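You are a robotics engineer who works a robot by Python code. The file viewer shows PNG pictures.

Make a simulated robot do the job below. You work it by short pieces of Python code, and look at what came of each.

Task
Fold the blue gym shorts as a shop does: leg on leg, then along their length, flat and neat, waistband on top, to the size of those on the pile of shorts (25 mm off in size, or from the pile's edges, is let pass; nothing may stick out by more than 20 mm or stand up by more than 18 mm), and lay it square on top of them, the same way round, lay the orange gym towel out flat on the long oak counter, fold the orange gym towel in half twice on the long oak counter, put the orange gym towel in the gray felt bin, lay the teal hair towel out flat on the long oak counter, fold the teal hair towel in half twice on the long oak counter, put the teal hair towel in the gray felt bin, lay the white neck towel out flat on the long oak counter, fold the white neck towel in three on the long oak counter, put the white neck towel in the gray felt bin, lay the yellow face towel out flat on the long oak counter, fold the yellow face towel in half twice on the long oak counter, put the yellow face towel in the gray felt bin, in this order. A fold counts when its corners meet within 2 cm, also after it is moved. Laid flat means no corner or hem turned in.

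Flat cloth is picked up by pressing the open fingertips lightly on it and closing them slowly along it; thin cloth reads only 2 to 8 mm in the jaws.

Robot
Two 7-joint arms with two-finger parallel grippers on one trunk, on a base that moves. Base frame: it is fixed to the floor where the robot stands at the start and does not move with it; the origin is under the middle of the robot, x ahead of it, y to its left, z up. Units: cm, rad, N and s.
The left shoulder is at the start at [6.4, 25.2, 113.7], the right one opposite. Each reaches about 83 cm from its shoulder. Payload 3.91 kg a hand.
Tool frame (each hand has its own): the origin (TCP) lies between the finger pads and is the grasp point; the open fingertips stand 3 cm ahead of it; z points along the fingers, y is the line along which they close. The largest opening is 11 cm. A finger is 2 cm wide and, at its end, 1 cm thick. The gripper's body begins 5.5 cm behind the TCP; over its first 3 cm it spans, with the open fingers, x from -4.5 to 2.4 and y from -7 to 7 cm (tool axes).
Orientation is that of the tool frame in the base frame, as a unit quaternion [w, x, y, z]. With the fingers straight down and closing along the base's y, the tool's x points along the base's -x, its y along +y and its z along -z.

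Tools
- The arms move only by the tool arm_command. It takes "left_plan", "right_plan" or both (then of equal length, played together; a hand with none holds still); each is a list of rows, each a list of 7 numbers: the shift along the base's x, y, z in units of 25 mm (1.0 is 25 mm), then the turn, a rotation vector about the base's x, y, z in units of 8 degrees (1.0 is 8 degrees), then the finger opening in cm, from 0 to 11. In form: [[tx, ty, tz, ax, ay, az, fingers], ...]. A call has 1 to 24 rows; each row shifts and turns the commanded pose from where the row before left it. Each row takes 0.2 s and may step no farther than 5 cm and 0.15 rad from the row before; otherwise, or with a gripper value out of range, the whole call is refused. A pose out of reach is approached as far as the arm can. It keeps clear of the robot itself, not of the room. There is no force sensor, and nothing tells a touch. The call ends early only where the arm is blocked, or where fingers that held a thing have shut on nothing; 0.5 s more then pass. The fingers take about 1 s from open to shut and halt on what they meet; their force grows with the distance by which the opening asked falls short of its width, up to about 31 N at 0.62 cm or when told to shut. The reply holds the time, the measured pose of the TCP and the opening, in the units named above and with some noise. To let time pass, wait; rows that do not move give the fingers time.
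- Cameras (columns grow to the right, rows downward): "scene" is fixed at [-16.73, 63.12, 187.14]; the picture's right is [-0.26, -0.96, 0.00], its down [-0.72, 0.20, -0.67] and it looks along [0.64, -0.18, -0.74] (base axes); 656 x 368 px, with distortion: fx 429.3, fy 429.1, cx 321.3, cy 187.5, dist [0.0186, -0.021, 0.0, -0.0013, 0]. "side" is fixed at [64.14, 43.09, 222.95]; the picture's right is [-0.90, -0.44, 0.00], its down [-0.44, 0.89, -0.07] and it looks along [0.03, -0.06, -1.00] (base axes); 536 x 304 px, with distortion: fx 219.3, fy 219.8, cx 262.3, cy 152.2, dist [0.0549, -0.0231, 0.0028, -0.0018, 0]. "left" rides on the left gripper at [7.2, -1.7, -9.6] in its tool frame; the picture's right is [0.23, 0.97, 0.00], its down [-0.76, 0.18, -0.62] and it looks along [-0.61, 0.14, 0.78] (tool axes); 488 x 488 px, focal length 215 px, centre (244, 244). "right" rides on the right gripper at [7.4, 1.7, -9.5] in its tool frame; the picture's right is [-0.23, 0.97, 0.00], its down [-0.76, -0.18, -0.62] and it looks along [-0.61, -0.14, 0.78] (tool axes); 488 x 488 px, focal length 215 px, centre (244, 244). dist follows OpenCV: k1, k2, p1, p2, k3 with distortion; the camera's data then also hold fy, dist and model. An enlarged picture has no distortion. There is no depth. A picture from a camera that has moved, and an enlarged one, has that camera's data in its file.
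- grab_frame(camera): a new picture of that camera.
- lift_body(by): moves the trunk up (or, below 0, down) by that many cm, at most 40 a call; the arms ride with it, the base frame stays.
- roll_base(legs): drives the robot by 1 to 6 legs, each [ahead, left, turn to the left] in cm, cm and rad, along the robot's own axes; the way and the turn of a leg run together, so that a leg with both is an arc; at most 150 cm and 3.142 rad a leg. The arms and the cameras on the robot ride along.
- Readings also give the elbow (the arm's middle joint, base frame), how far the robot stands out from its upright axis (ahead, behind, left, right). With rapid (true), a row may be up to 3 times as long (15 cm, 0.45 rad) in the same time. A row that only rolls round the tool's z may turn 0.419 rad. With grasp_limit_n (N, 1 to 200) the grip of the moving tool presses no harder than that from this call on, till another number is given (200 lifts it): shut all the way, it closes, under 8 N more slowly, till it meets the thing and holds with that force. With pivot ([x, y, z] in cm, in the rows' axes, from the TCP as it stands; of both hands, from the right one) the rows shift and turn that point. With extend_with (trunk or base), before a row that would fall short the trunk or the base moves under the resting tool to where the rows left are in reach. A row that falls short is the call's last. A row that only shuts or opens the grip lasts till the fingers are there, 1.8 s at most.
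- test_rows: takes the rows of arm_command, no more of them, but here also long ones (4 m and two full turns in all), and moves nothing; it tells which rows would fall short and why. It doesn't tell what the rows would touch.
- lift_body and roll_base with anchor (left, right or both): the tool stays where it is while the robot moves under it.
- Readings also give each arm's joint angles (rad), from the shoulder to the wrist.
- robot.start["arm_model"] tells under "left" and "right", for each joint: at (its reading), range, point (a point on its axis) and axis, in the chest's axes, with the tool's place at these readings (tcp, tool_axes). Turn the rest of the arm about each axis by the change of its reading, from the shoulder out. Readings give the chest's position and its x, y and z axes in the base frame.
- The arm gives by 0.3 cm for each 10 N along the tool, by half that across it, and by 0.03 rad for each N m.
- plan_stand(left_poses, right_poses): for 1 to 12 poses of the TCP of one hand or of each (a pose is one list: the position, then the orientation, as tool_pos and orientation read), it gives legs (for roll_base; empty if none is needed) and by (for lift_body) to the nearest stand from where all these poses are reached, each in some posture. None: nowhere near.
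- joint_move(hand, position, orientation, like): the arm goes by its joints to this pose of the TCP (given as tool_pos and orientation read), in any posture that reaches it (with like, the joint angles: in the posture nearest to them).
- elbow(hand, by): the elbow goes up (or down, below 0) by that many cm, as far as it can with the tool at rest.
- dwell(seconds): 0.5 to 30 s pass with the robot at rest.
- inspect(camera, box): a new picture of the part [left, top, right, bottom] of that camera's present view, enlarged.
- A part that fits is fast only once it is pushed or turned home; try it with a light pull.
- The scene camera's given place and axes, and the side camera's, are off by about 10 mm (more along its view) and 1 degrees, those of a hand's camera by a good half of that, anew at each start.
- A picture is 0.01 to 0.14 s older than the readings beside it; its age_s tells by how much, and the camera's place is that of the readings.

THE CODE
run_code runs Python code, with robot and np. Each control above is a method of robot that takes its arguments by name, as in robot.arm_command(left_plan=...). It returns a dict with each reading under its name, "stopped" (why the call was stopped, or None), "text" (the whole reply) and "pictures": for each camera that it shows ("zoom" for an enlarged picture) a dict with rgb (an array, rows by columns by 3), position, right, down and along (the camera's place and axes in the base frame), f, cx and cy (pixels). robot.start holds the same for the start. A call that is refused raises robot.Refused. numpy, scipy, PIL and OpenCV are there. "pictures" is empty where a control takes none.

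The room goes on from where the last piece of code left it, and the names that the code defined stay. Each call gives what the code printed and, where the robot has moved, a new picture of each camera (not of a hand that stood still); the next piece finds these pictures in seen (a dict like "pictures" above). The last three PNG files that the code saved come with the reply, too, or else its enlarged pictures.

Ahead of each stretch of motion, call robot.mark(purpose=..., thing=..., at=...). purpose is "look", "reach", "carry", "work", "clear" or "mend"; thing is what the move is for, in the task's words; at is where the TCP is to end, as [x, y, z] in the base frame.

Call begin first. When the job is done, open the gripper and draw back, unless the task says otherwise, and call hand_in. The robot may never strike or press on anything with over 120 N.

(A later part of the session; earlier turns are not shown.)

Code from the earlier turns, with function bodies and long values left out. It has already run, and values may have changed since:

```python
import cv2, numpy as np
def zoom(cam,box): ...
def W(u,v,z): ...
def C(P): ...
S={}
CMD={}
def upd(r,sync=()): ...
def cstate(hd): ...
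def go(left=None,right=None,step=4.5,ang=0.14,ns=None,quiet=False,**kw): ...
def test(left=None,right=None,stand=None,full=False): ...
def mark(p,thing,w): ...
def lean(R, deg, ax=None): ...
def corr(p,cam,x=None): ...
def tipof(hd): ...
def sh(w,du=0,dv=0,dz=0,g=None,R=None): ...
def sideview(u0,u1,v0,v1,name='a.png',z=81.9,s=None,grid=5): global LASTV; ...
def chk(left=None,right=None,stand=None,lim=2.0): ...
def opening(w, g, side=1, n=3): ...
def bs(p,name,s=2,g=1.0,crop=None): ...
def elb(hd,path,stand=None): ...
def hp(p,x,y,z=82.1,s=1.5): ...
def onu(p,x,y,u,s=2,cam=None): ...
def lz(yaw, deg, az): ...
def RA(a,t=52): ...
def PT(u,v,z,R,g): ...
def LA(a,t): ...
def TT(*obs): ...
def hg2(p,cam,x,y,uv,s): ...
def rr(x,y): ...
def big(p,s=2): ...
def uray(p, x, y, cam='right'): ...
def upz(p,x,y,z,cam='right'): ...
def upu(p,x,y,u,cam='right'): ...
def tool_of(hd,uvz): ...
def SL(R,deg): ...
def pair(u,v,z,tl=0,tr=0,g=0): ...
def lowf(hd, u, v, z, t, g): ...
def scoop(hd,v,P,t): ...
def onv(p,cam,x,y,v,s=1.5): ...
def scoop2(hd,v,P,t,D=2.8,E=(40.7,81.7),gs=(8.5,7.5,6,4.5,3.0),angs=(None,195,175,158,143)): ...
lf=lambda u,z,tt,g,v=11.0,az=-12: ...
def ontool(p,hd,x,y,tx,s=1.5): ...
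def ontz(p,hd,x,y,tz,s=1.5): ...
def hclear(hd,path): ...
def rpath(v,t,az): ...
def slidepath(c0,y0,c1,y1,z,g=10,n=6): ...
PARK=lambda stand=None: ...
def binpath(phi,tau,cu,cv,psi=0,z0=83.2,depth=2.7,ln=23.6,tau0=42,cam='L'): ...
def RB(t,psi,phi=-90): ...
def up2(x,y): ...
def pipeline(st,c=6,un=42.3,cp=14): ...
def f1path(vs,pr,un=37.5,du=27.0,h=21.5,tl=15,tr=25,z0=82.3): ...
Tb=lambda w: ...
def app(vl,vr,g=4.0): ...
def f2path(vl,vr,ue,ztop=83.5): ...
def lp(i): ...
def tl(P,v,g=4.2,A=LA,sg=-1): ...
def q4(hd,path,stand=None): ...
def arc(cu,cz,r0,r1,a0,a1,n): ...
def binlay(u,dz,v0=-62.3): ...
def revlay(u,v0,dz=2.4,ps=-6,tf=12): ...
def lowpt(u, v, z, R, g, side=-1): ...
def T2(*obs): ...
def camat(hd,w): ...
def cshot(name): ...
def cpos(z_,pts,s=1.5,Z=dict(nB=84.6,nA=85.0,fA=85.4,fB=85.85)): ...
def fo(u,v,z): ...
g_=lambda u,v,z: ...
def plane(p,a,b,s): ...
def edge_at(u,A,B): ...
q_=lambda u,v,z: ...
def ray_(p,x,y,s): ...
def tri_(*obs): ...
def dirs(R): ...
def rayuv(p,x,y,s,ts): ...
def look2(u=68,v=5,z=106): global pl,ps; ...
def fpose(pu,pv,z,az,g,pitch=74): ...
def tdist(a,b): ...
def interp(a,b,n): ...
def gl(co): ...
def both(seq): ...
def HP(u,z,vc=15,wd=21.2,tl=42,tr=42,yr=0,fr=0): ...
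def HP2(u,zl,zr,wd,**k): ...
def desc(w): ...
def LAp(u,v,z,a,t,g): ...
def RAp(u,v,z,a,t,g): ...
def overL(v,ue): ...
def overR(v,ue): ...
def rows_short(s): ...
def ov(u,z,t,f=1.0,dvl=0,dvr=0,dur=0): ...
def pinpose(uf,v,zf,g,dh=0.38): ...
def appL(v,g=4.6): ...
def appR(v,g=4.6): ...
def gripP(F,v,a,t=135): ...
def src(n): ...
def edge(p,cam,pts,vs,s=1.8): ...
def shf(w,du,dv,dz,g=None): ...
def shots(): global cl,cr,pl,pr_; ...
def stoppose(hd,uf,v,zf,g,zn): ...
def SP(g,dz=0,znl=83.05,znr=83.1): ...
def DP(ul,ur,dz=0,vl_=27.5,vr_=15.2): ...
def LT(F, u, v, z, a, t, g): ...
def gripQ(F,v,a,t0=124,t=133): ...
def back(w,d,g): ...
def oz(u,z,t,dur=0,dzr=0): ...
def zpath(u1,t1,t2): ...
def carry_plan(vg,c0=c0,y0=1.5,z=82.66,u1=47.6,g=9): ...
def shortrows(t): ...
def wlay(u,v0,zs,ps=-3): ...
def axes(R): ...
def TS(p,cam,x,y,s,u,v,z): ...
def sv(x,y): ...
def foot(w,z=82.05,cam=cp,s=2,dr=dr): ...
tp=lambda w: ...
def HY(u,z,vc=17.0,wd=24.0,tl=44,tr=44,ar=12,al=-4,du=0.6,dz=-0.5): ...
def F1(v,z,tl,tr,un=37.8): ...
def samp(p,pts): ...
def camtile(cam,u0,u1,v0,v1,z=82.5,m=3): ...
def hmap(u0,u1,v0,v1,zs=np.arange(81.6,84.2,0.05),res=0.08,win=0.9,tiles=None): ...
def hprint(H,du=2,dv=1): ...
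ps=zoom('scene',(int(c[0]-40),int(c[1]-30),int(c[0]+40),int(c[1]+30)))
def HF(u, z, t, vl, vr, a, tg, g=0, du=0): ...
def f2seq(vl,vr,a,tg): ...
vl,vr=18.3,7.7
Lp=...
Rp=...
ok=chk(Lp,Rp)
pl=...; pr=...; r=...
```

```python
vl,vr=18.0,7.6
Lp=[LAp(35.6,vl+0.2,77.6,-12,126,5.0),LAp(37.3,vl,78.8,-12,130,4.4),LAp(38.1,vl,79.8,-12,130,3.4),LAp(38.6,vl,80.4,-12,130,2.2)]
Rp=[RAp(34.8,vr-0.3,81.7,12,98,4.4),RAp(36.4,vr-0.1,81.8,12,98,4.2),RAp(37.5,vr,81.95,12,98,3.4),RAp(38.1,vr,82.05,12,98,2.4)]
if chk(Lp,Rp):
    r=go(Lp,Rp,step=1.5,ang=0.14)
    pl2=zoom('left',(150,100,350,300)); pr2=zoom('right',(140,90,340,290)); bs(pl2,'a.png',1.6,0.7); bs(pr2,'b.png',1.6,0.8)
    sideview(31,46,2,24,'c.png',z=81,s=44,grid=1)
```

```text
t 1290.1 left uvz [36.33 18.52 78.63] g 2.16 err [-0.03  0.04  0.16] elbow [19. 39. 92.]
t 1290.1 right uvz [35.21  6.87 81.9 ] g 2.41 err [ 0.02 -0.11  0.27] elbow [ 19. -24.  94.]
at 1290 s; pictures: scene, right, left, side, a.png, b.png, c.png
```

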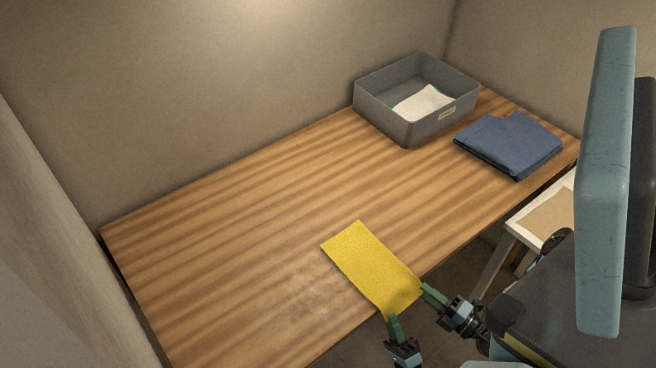

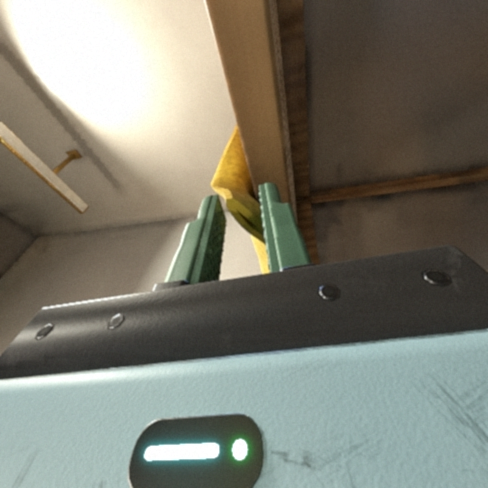

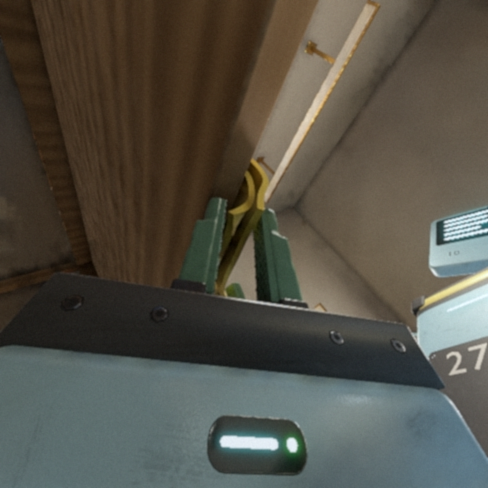

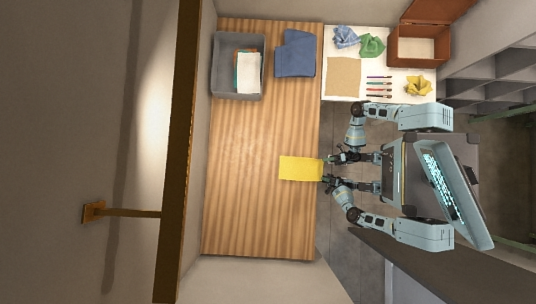

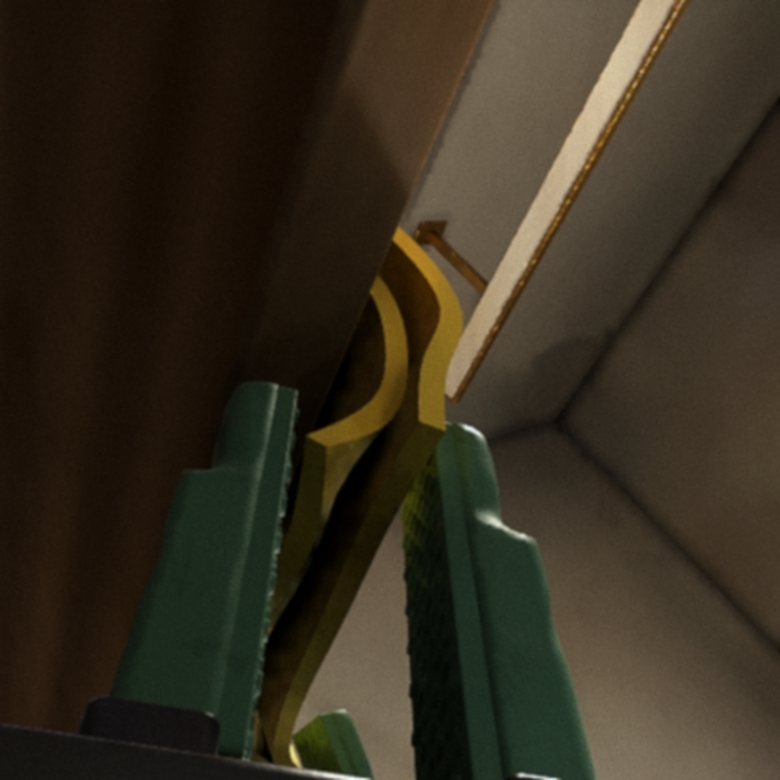

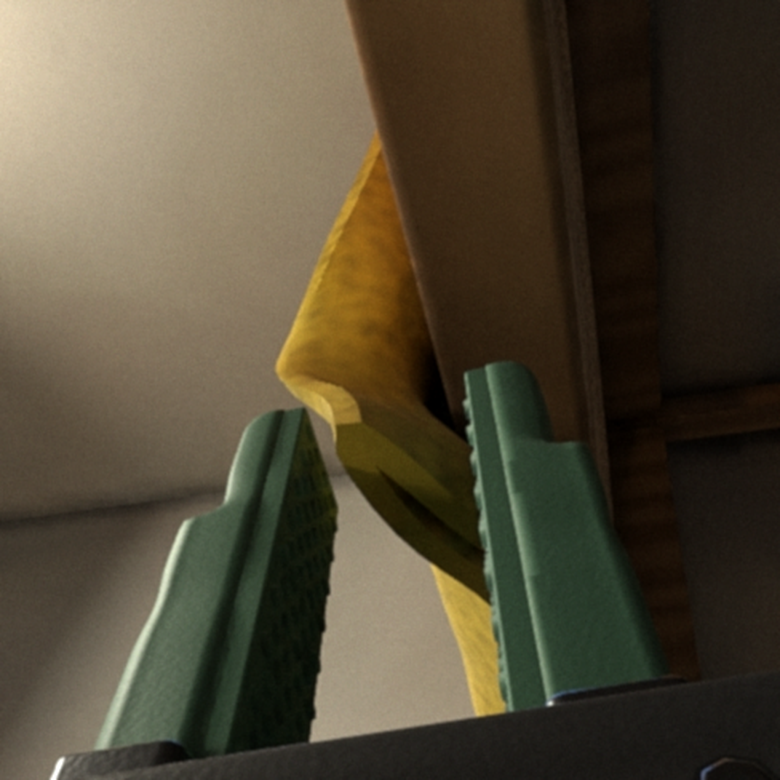

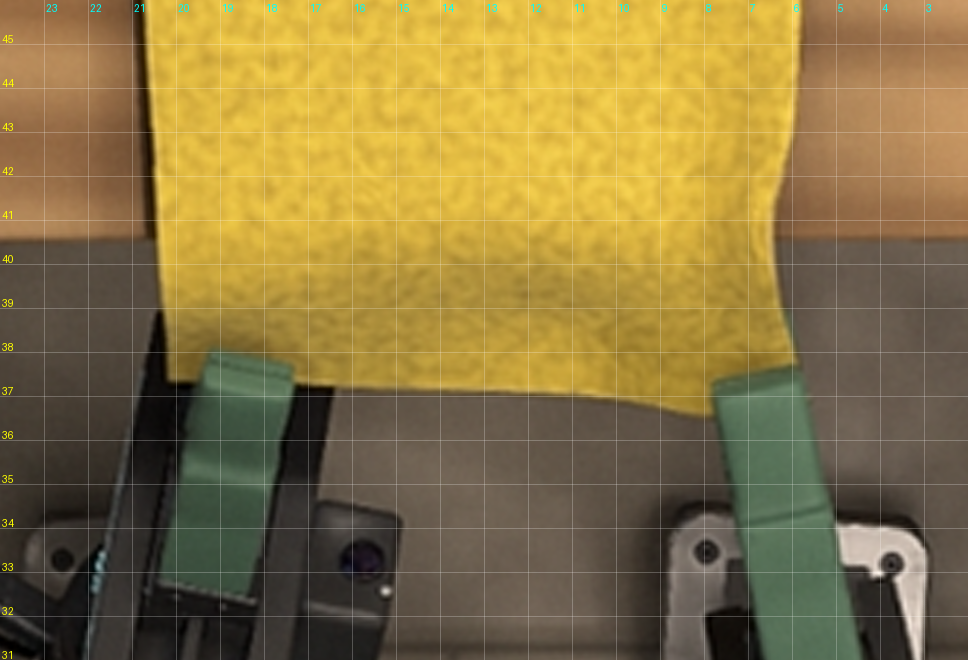

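```python
def intool(hd,P):
    w=CMD[hd]; R=w[1]; d=W(*P)-(np.array(S[hd+'_tool_pos'])+3*R[:,2]); return (R.T@d).round(2)
Uc=TS(pl2,'left',440,428,1.6,*sv(168,380)); print('U',Uc,intool('left',Uc[0]))
Lc=TT((pl,'left',302,346,1.6),(pl2,'left',308,436,1.6)); print('L (if still)',Lc,intool('left',Lc[0]))
for v in (19.0,19.4,19.8):
    q=onv(pl2,'left',308,436,v,1.6); print(v,q,intool('left',q))
for v in (20.3,): print('U edge',[onv(pl2,'left',x,y,v,1.6).tolist() for x,y in [(398,229),(448,285),(463,330),(445,385),(443,428)]])
for v in (19.2,19.6): print('L edge',[onv(pl2,'left',x,y,v,1.6).tolist() for x,y in [(378,278),(405,345),(398,405),(365,435),(328,447)]])
for v in (5.8,6.1,6.4):
    q=onv(pr2,'right',338,430,v,1.6); print('crease corner',q,intool('right',q))
```

```text
U (array([37.  , 20.24, 79.66]), 0.0) [ 1.82  0.59 -2.11]
L (if still) (array([38.1, 19.1, 78.2]), 0.31) [ 0.94 -1.37 -2.04]
19.0 [38.4 19.  78.7] [ 0.9  -1.19 -1.48]
19.4 [38.1 19.4 78.3] [ 1.23 -1.25 -2.02]
19.8 [37.7 19.8 77.9] [ 1.54 -1.25 -2.64]
U edge [[41.7, 20.3, 82.5], [40.0, 20.3, 82.4], [38.8, 20.3, 81.7], [37.7, 20.3, 80.4], [36.9, 20.3, 79.6]]
L edge [[41.7, 19.2, 82.6], [39.8, 19.2, 81.8], [38.5, 19.2, 80.5], [38.0, 19.2, 79.4], [37.9, 19.2, 78.7]]
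L edge [[41.2, 19.6, 82.0], [39.4, 19.6, 81.2], [38.1, 19.6, 80.0], [37.7, 19.6, 79.0], [37.6, 19.6, 78.3]]
crease corner [37.1  5.8 82.7] [ 1.44 -0.57 -1.28]
crease corner [37.5  6.1 82.8] [ 1.23 -0.6  -0.82]
crease corner [37.9  6.4 83. ] [ 1.02 -0.74 -0.34]
at 1290 s; pictures: none, as the robot has not moved
```

```python
print('arch',onv(pr2,'right',277,370,6.3,1.6))
Rp=[RAp(37.9,7.7,82.7,12,98,3.8),RAp(38.3,8.2,82.7,12,98,3.8)]
if chk(None,Rp):
    r=go(None,Rp,ns=[2,2])
    pr2=zoom('right',(140,90,340,290)); bs(pr2,'b.png',1.6,0.8)
    sideview(31,46,2,24,'c.png',z=82,s=44,grid=1)
```

```text
arch [39.6  6.3 84.3]
t 1291.2 right uvz [35.46  7.44 82.49] g 3.76 err [ 0.07 -0.14  0.21] elbow [ 19. -24.  94.]
at 1291 s; pictures: scene, right, side, b.png, c.png
```

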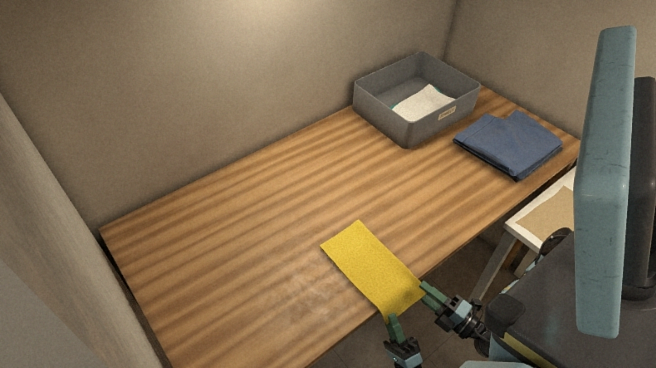

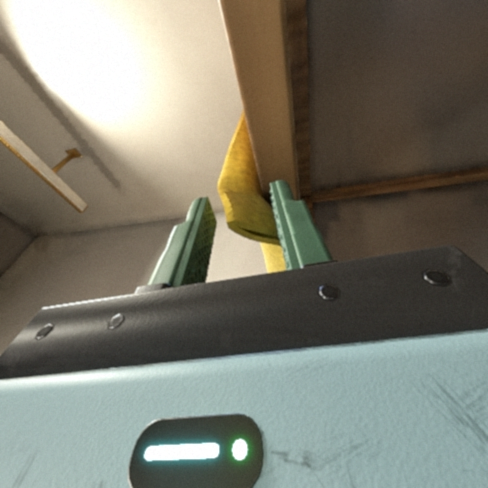

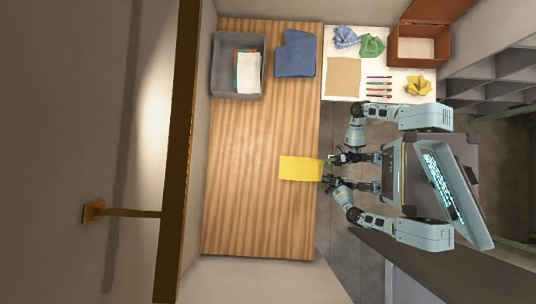

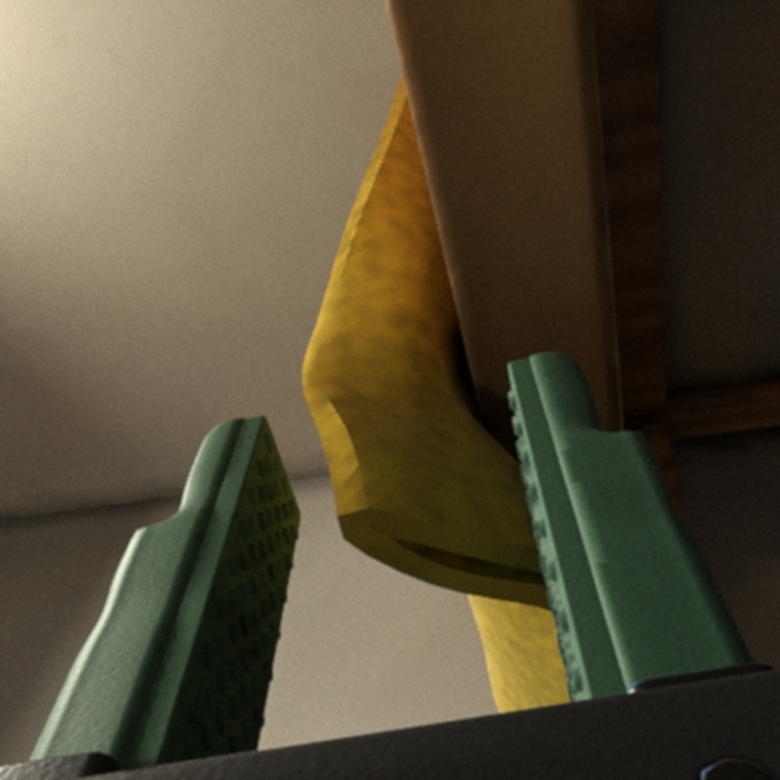

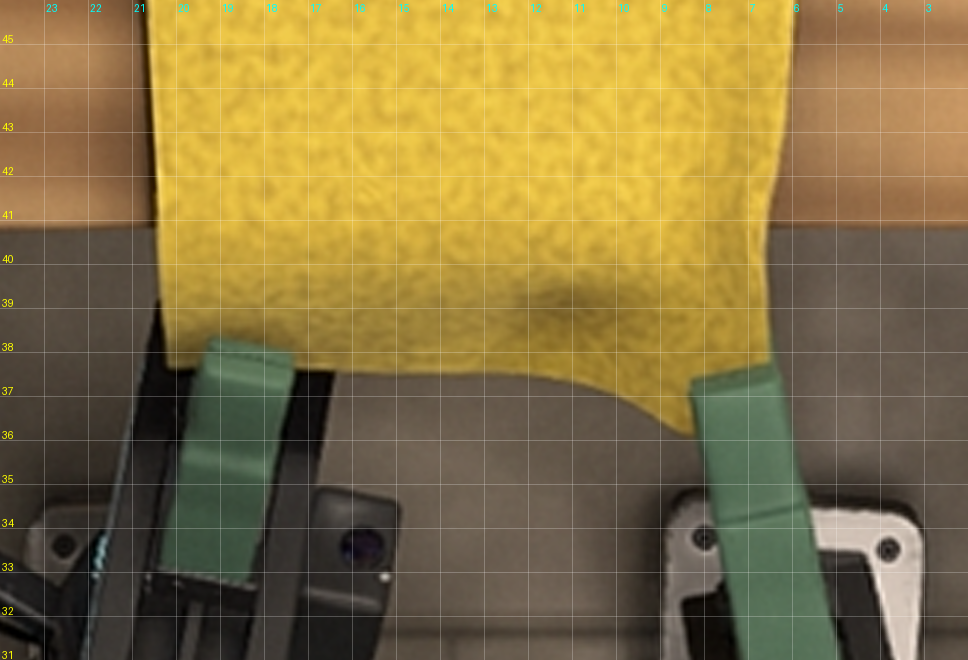

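```python
w=CMD['left']
Lp=[sh(w,g=1.2),sh(w,g=0)]
r=go(Lp,None,ns=[1,1])
Lp=[LAp(37.95,18.1,81.3,-12,114,0),LAp(37.65,18.1,82.35,-12,98,0)]
if 0.4<S['left_gripper_width']<0.95 and chk(Lp,None):
    mark('work','yellow face towel',Lp[-1])
    r=go(Lp,None,step=0.8,ang=0.1)
pl2=zoom('left',(150,100,350,300)); pr2=zoom('right',(140,90,340,290)); bs(pl2,'a.png',1.6,0.7); bs(pr2,'b.png',1.6,0.8)
sideview(31,46,2,24,'c.png',z=82.5,s=44,grid=1)
```

```text
t 1292.8 left uvz [36.32 18.52 78.63] g 0.52 err [-0.04  0.05  0.16] elbow [19. 39. 92.]
t 1294.5 left uvz [34.68 18.84 82.1 ] g 0.50 err [-0.06  0.12  0.17] elbow [18. 50. 94.]
at 1294 s; pictures: scene, left, side, a.png, b.png, c.png
```

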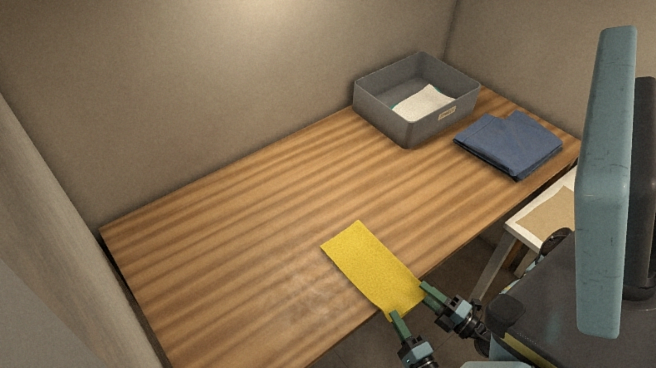

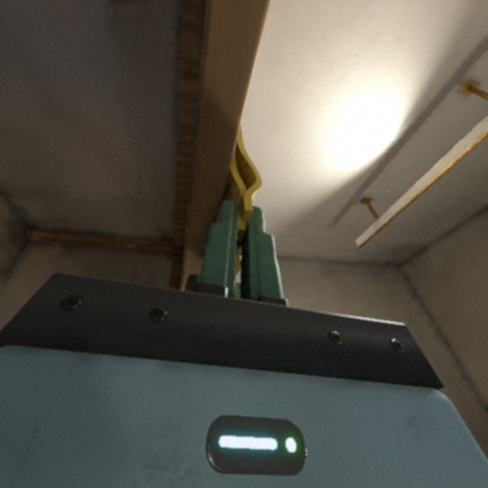

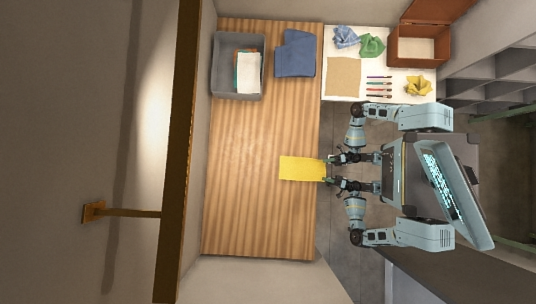

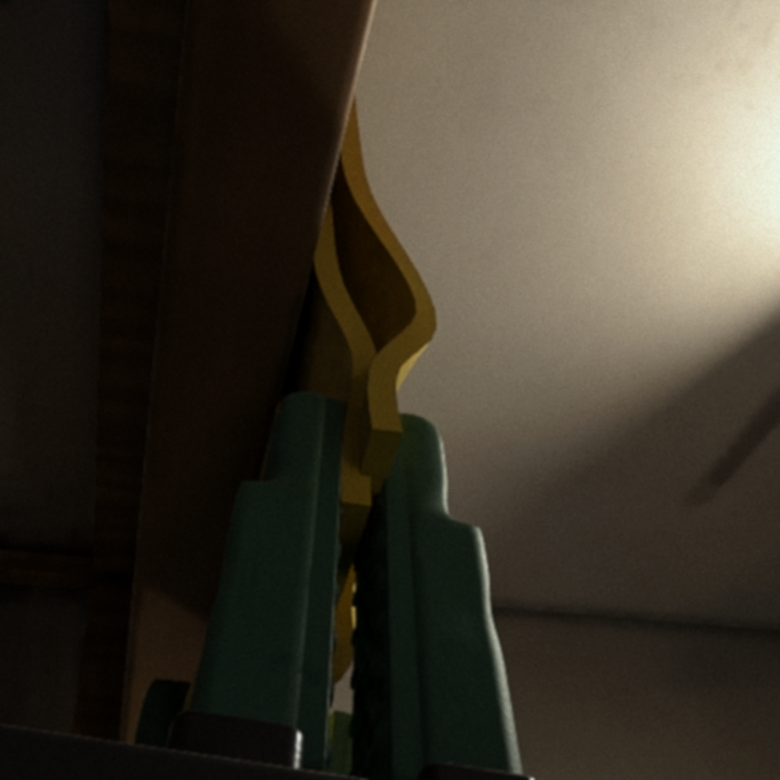

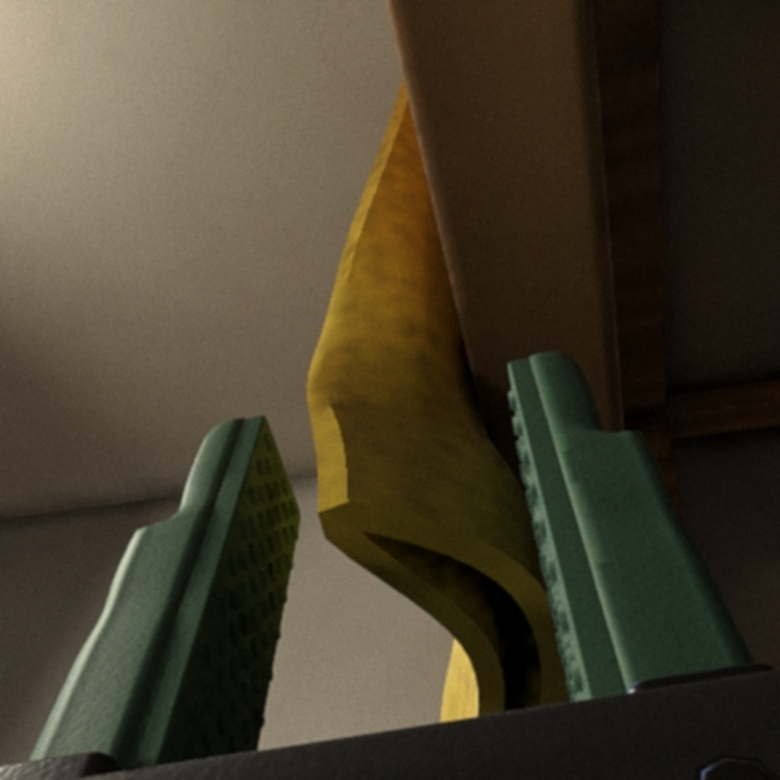

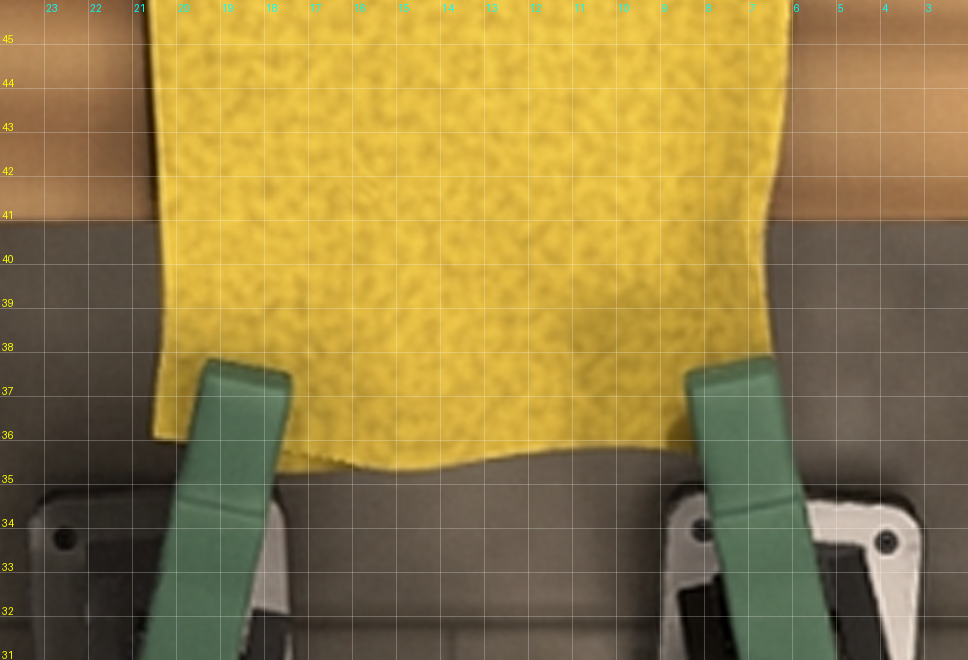

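```python
Rp=[RAp(38.2,8.15,82.55,12,98,2.4),RAp(38.1,8.1,82.4,12,98,1.3),RAp(38.05,8.1,82.35,12,98,0)]
r=go(None,Rp,ns=[1,1,1])
pr2=zoom('right',(140,90,340,290)); bs(pr2,'b.png',1.6,0.8)
sideview(31,46,2,24,'c.png',z=82.5,s=44,grid=1)
print(tipof('left'),tipof('right'))
```

```text
t 1300.2 right uvz [35.23  7.42 82.27] g 0.62 err [ 0.08 -0.06  0.34] elbow [ 19. -24.  94.]
[37.58 18.2  82.55] [38.13  8.03 82.68]
at 1300 s; pictures: scene, right, side, b.png, c.png
```

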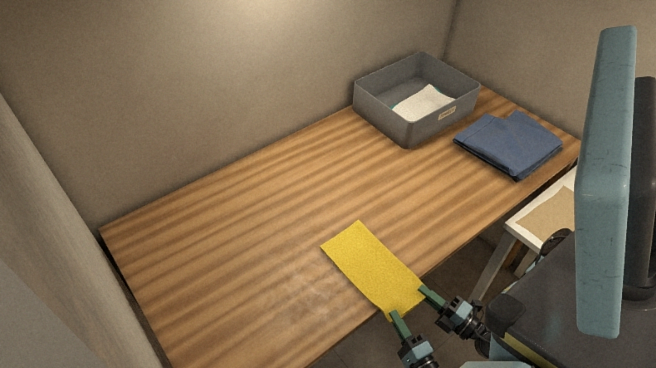

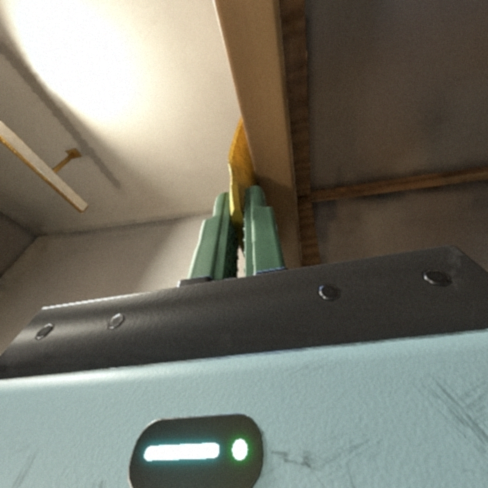

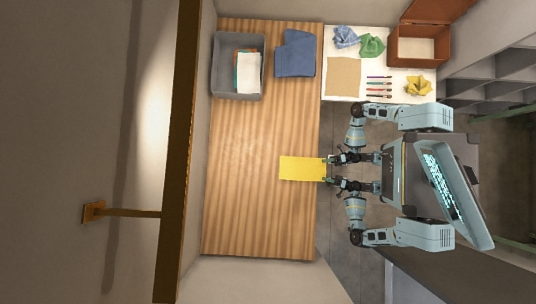

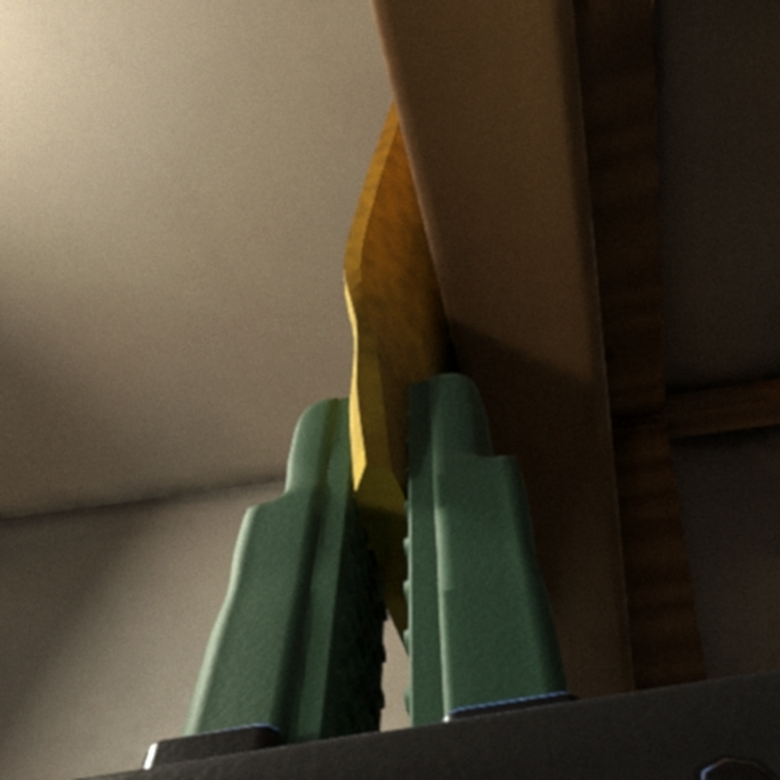

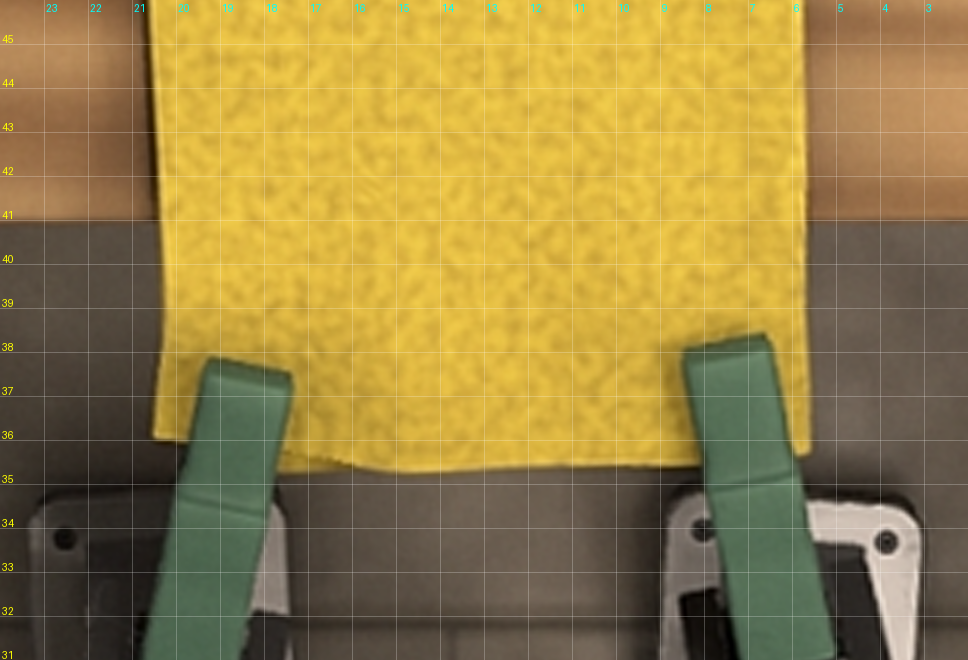

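```python
vl,vr=18.1,8.1
def G2(u,z,t,dvl=0,dvr=0,dur=0):
    a=PT(u,vl+dvl,z,lean(LA(-12,98),t-98),0); b=PT(u+dur,vr+dvr,z,lean(RA(12,98),t-98),0)
    d=lean(RA(0,98),t-98)[:,2]; b[0]=b[0]+0.35*d
    return a,b
seq=[G2(38.3,83.4,84),G2(40.2,85.8,60),G2(44.5,89.5,32),G2(50,91.2,10),G2(54,90.3,2),G2(57.5,87.4,0),G2(60.2,85.4,0)]
Lp,Rp=both(seq); fin=G2(62.3,84.1,0)
print(test(Lp+[fin[0],opening(fin[0],4.2,-1)[-1]],Rp+[fin[1],opening(fin[1],4.2,1)[-1]]))
if chk(Lp,Rp):
    mark('work','yellow face towel',fin[0])
    r=go(Lp,Rp,step=[1.5,2,2.2,2.2,1.8,1.6,1.2],ang=0.13)
    pl=zoom('left',(110,90,400,380)); pr=zoom('right',(90,90,380,380)); bs(pl,'a.png',1.8,0.9); bs(pr,'b.png',1.8,1.0)
    sideview(44,70,0,28,'c.png',z=82.5,s=32,grid=1)
```

```text
every row is in reach
t 1305.4 left uvz [60.12 18.84 88.45] g 0.49 err [-0.07  0.13  0.11] elbow [ 35.  41. 107.]
t 1305.4 right uvz [60.18  7.43 88.26] g 0.62 err [-0.01 -0.05  0.27] elbow [ 35. -15. 108.]
at 1305 s; pictures: scene, right, left, side, a.png, b.png, c.png
```

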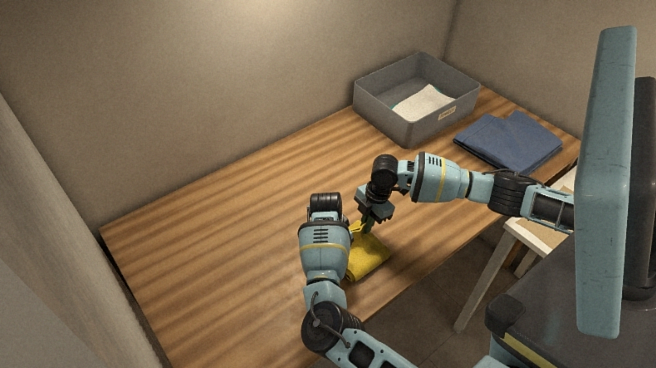

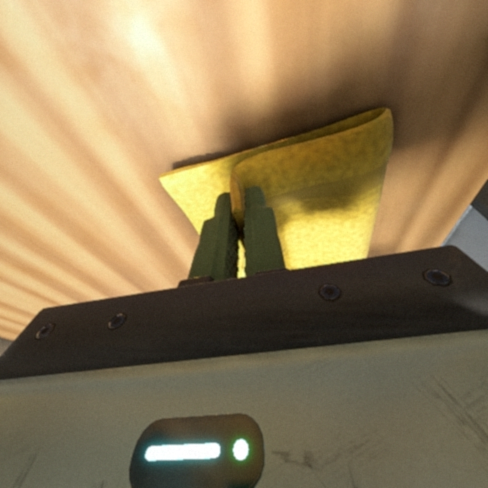

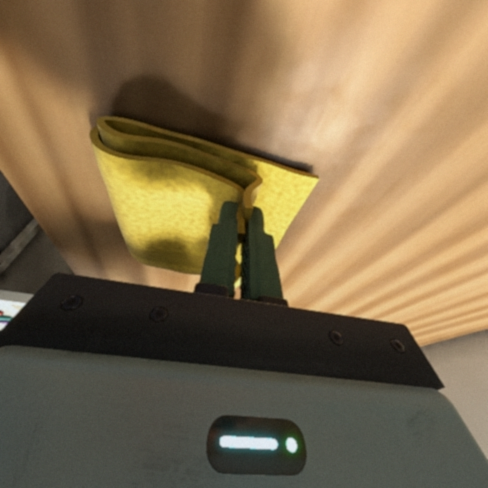

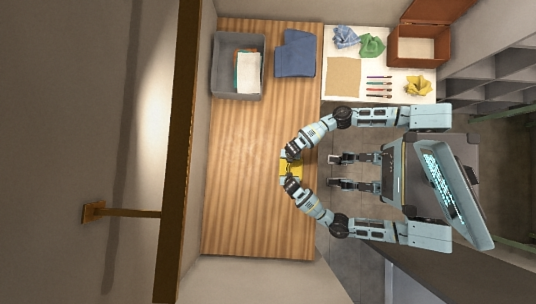

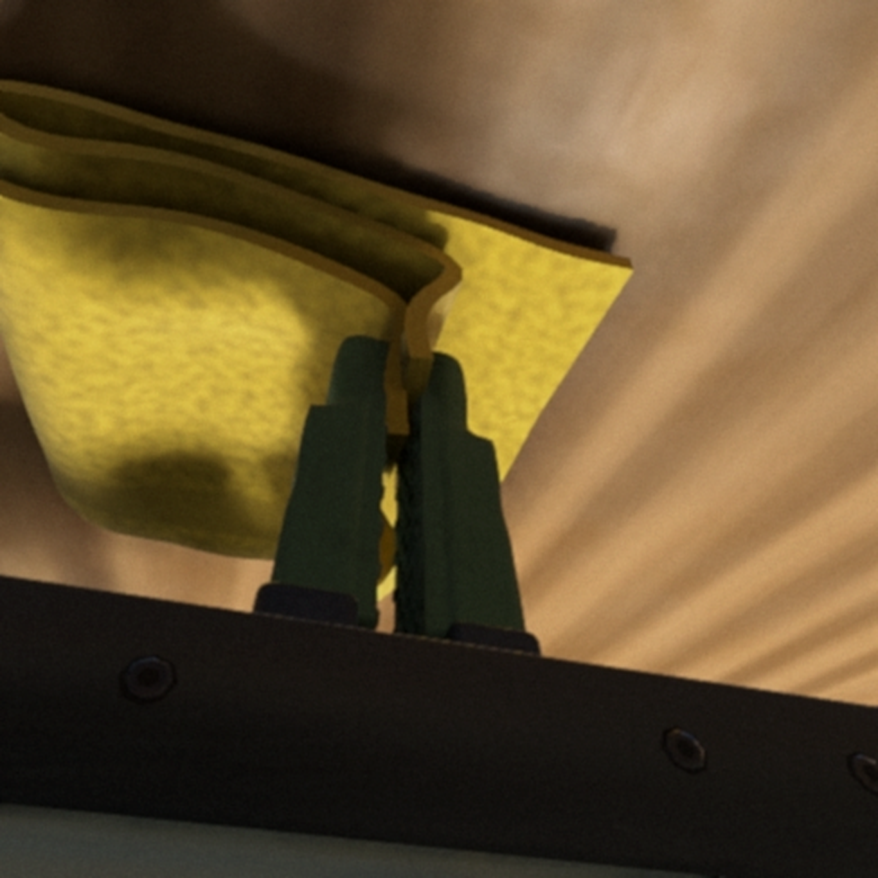

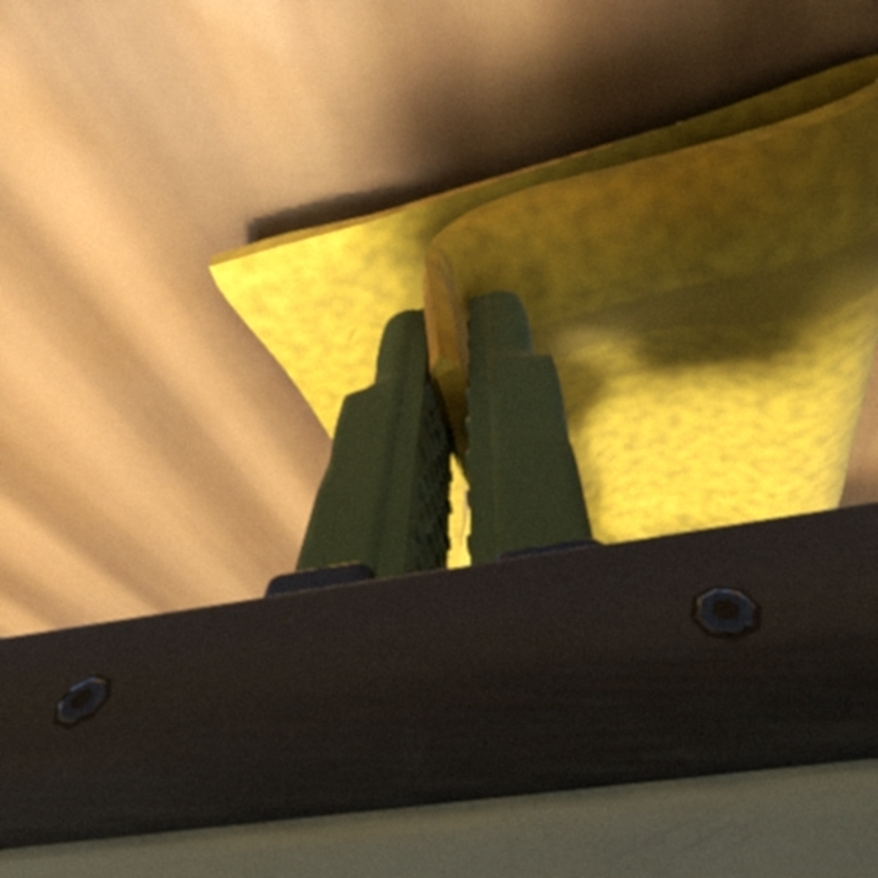

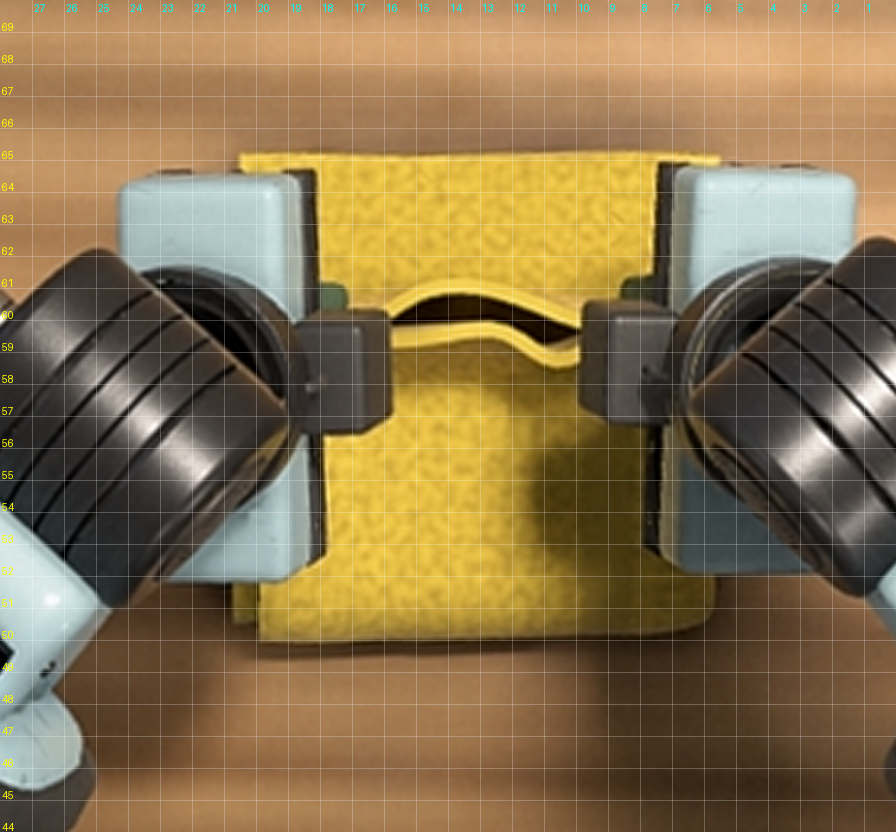

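```python
cl=corr(pl,'left');cr=corr(pr,'right')
print('farL',hp(cl,632,266,82.65,1.8),'farR',hp(cr,210,264,82.6,1.8))
print('Ucorner',intool('left',onv(pl,'left',420,362,20.3,1.8)),'L',intool('left',onv(pl,'left',398,420,19.55,1.8)))
seq=[G2(61.3,84.75,0),G2(62.0,84.3,0,dur=-0.15)]
Lp,Rp=both(seq)
if chk(Lp,Rp):
    r=go(Lp,Rp,step=0.6,ang=0.13)
    pl=zoom('left',(70,80,360,370)); pr=zoom('right',(130,70,420,360)); bs(pl,'a.png',1.8,0.9); bs(pr,'b.png',1.8,1.0)
    sideview(44,70,0,28,'c.png',z=82.5,s=32,grid=1)
    print(tipof('left'),tipof('right'))
```

```text
farL [65.10255802 20.59045072] farR [65.3184099   5.69218473]
Ucorner [ 1.64  0.02 -2.27] L [ 0.8  -0.2  -2.91]
t 1306.8 left uvz [61.91 18.75 87.3 ] g 0.49 err [-0.08  0.03  0.06] elbow [ 35.  39. 108.]
t 1306.8 right uvz [61.86  7.42 87.07] g 0.62 err [ 0.02 -0.06  0.18] elbow [ 36. -12. 109.]
[61.94 18.13 84.19] [61.87  8.03 83.96]
at 1307 s; pictures: scene, right, left, side, a.png, b.png, c.png
```

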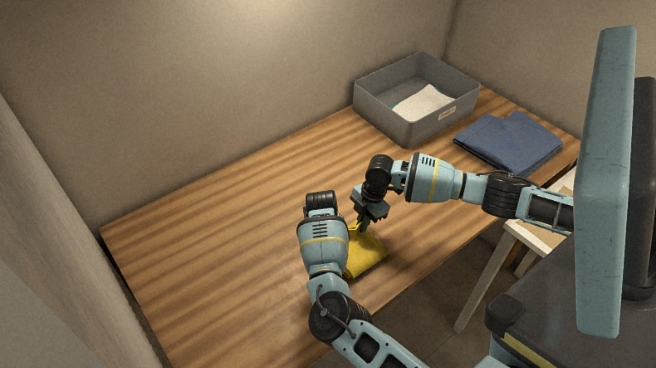

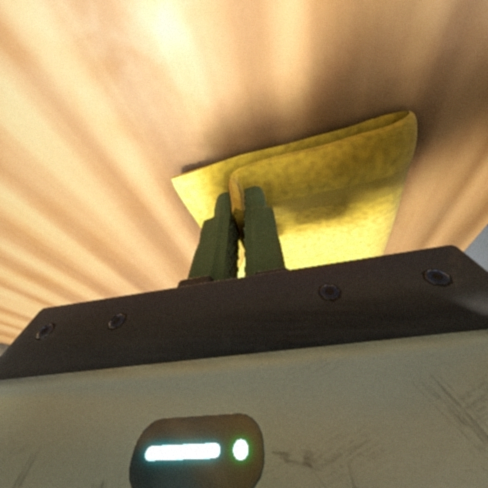

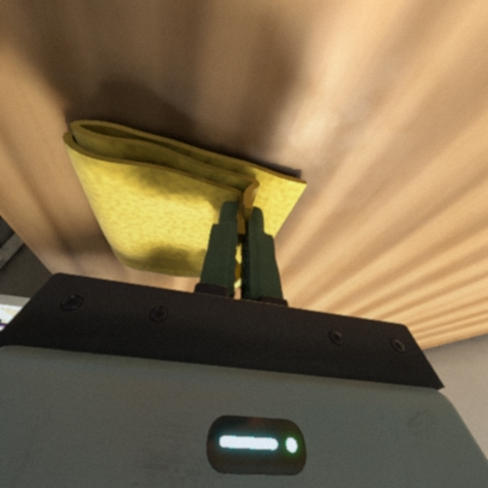

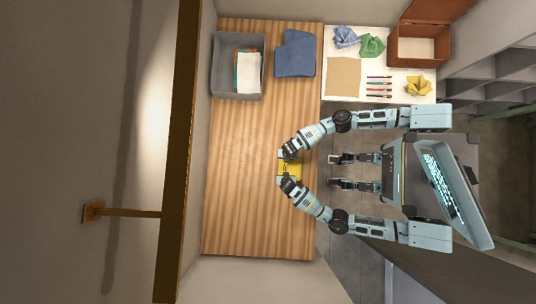

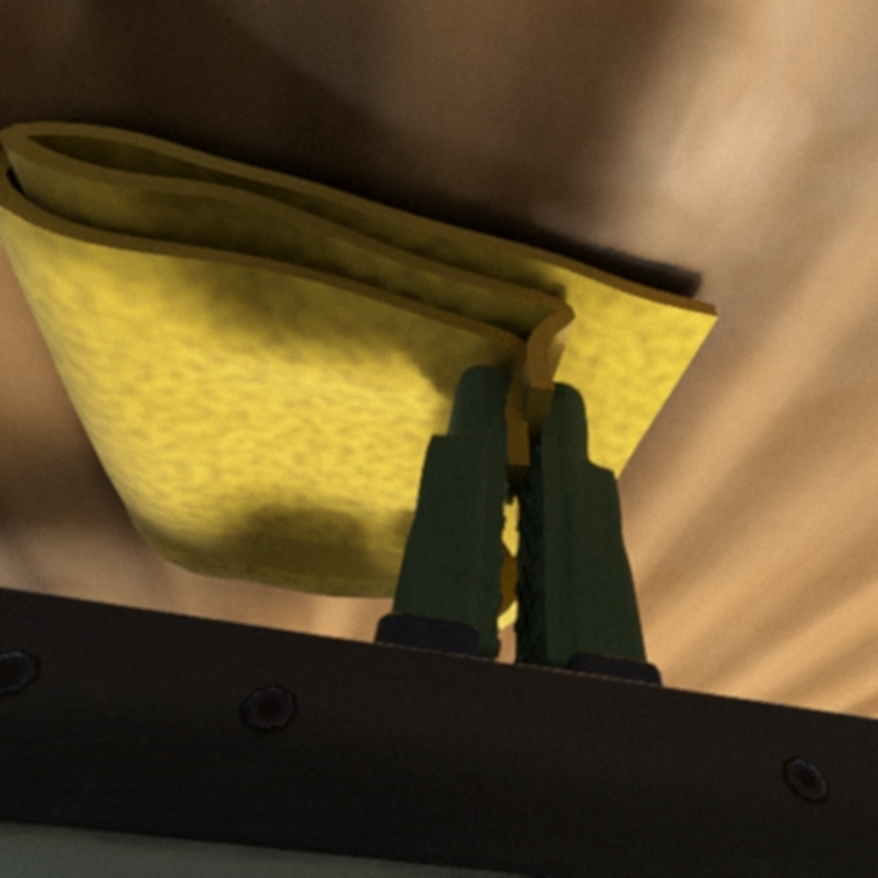

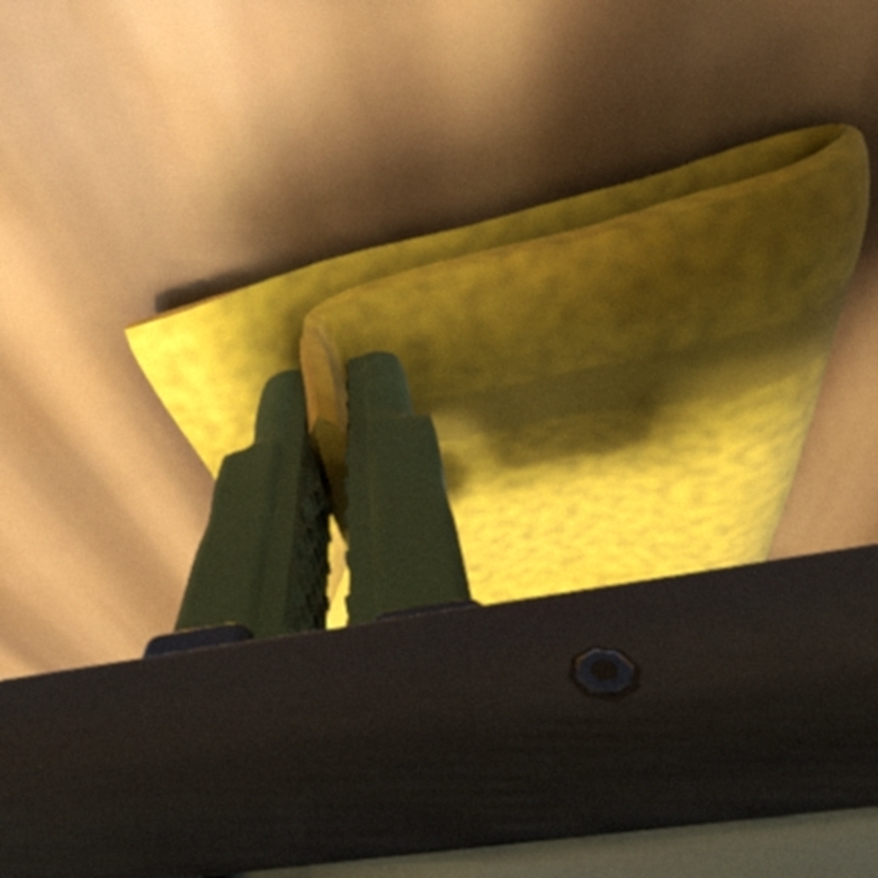

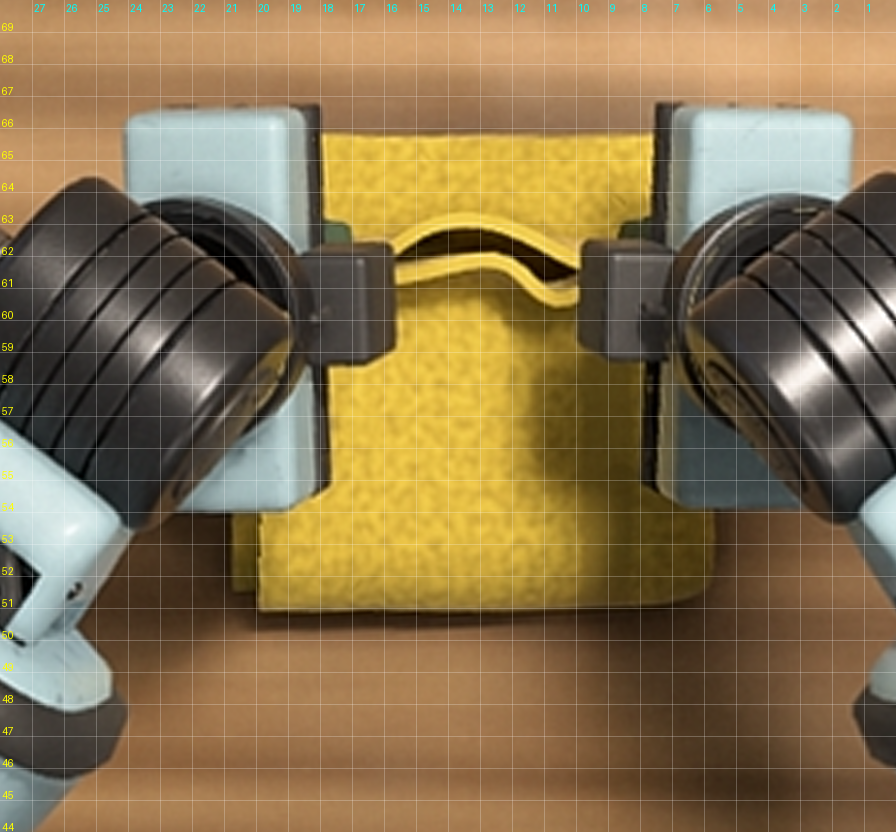

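```python
a,b=G2(62.1,84.05,0,dur=-0.15)
Lo=[a]+opening(a,4.6,-1,3); Ro=[b]+opening(b,4.6,1,3)
if chk(Lo,Ro):
    mark('clear','yellow face towel',Lo[-1])
    r=go(Lo,Ro,ns=[1,1,1,1])
    pl=zoom('left',(70,80,360,370)); pr=zoom('right',(130,70,420,360)); bs(pl,'a.png',1.8,0.9); bs(pr,'b.png',1.8,1.0)
    sideview(44,70,0,28,'c.png',z=82.9,s=32,grid=1)
```

```text
t 1308.1 left uvz [63.98 18.77 87.06] g 4.58 err [-0.06 -0.    0.08] elbow [ 36.  36. 110.]
t 1308.1 right uvz [63.91  7.39 86.87] g 4.62 err [ 0.02 -0.03  0.24] elbow [ 36.  -9. 111.]
at 1308 s; pictures: scene, right, left, side, a.png, b.png, c.png
```

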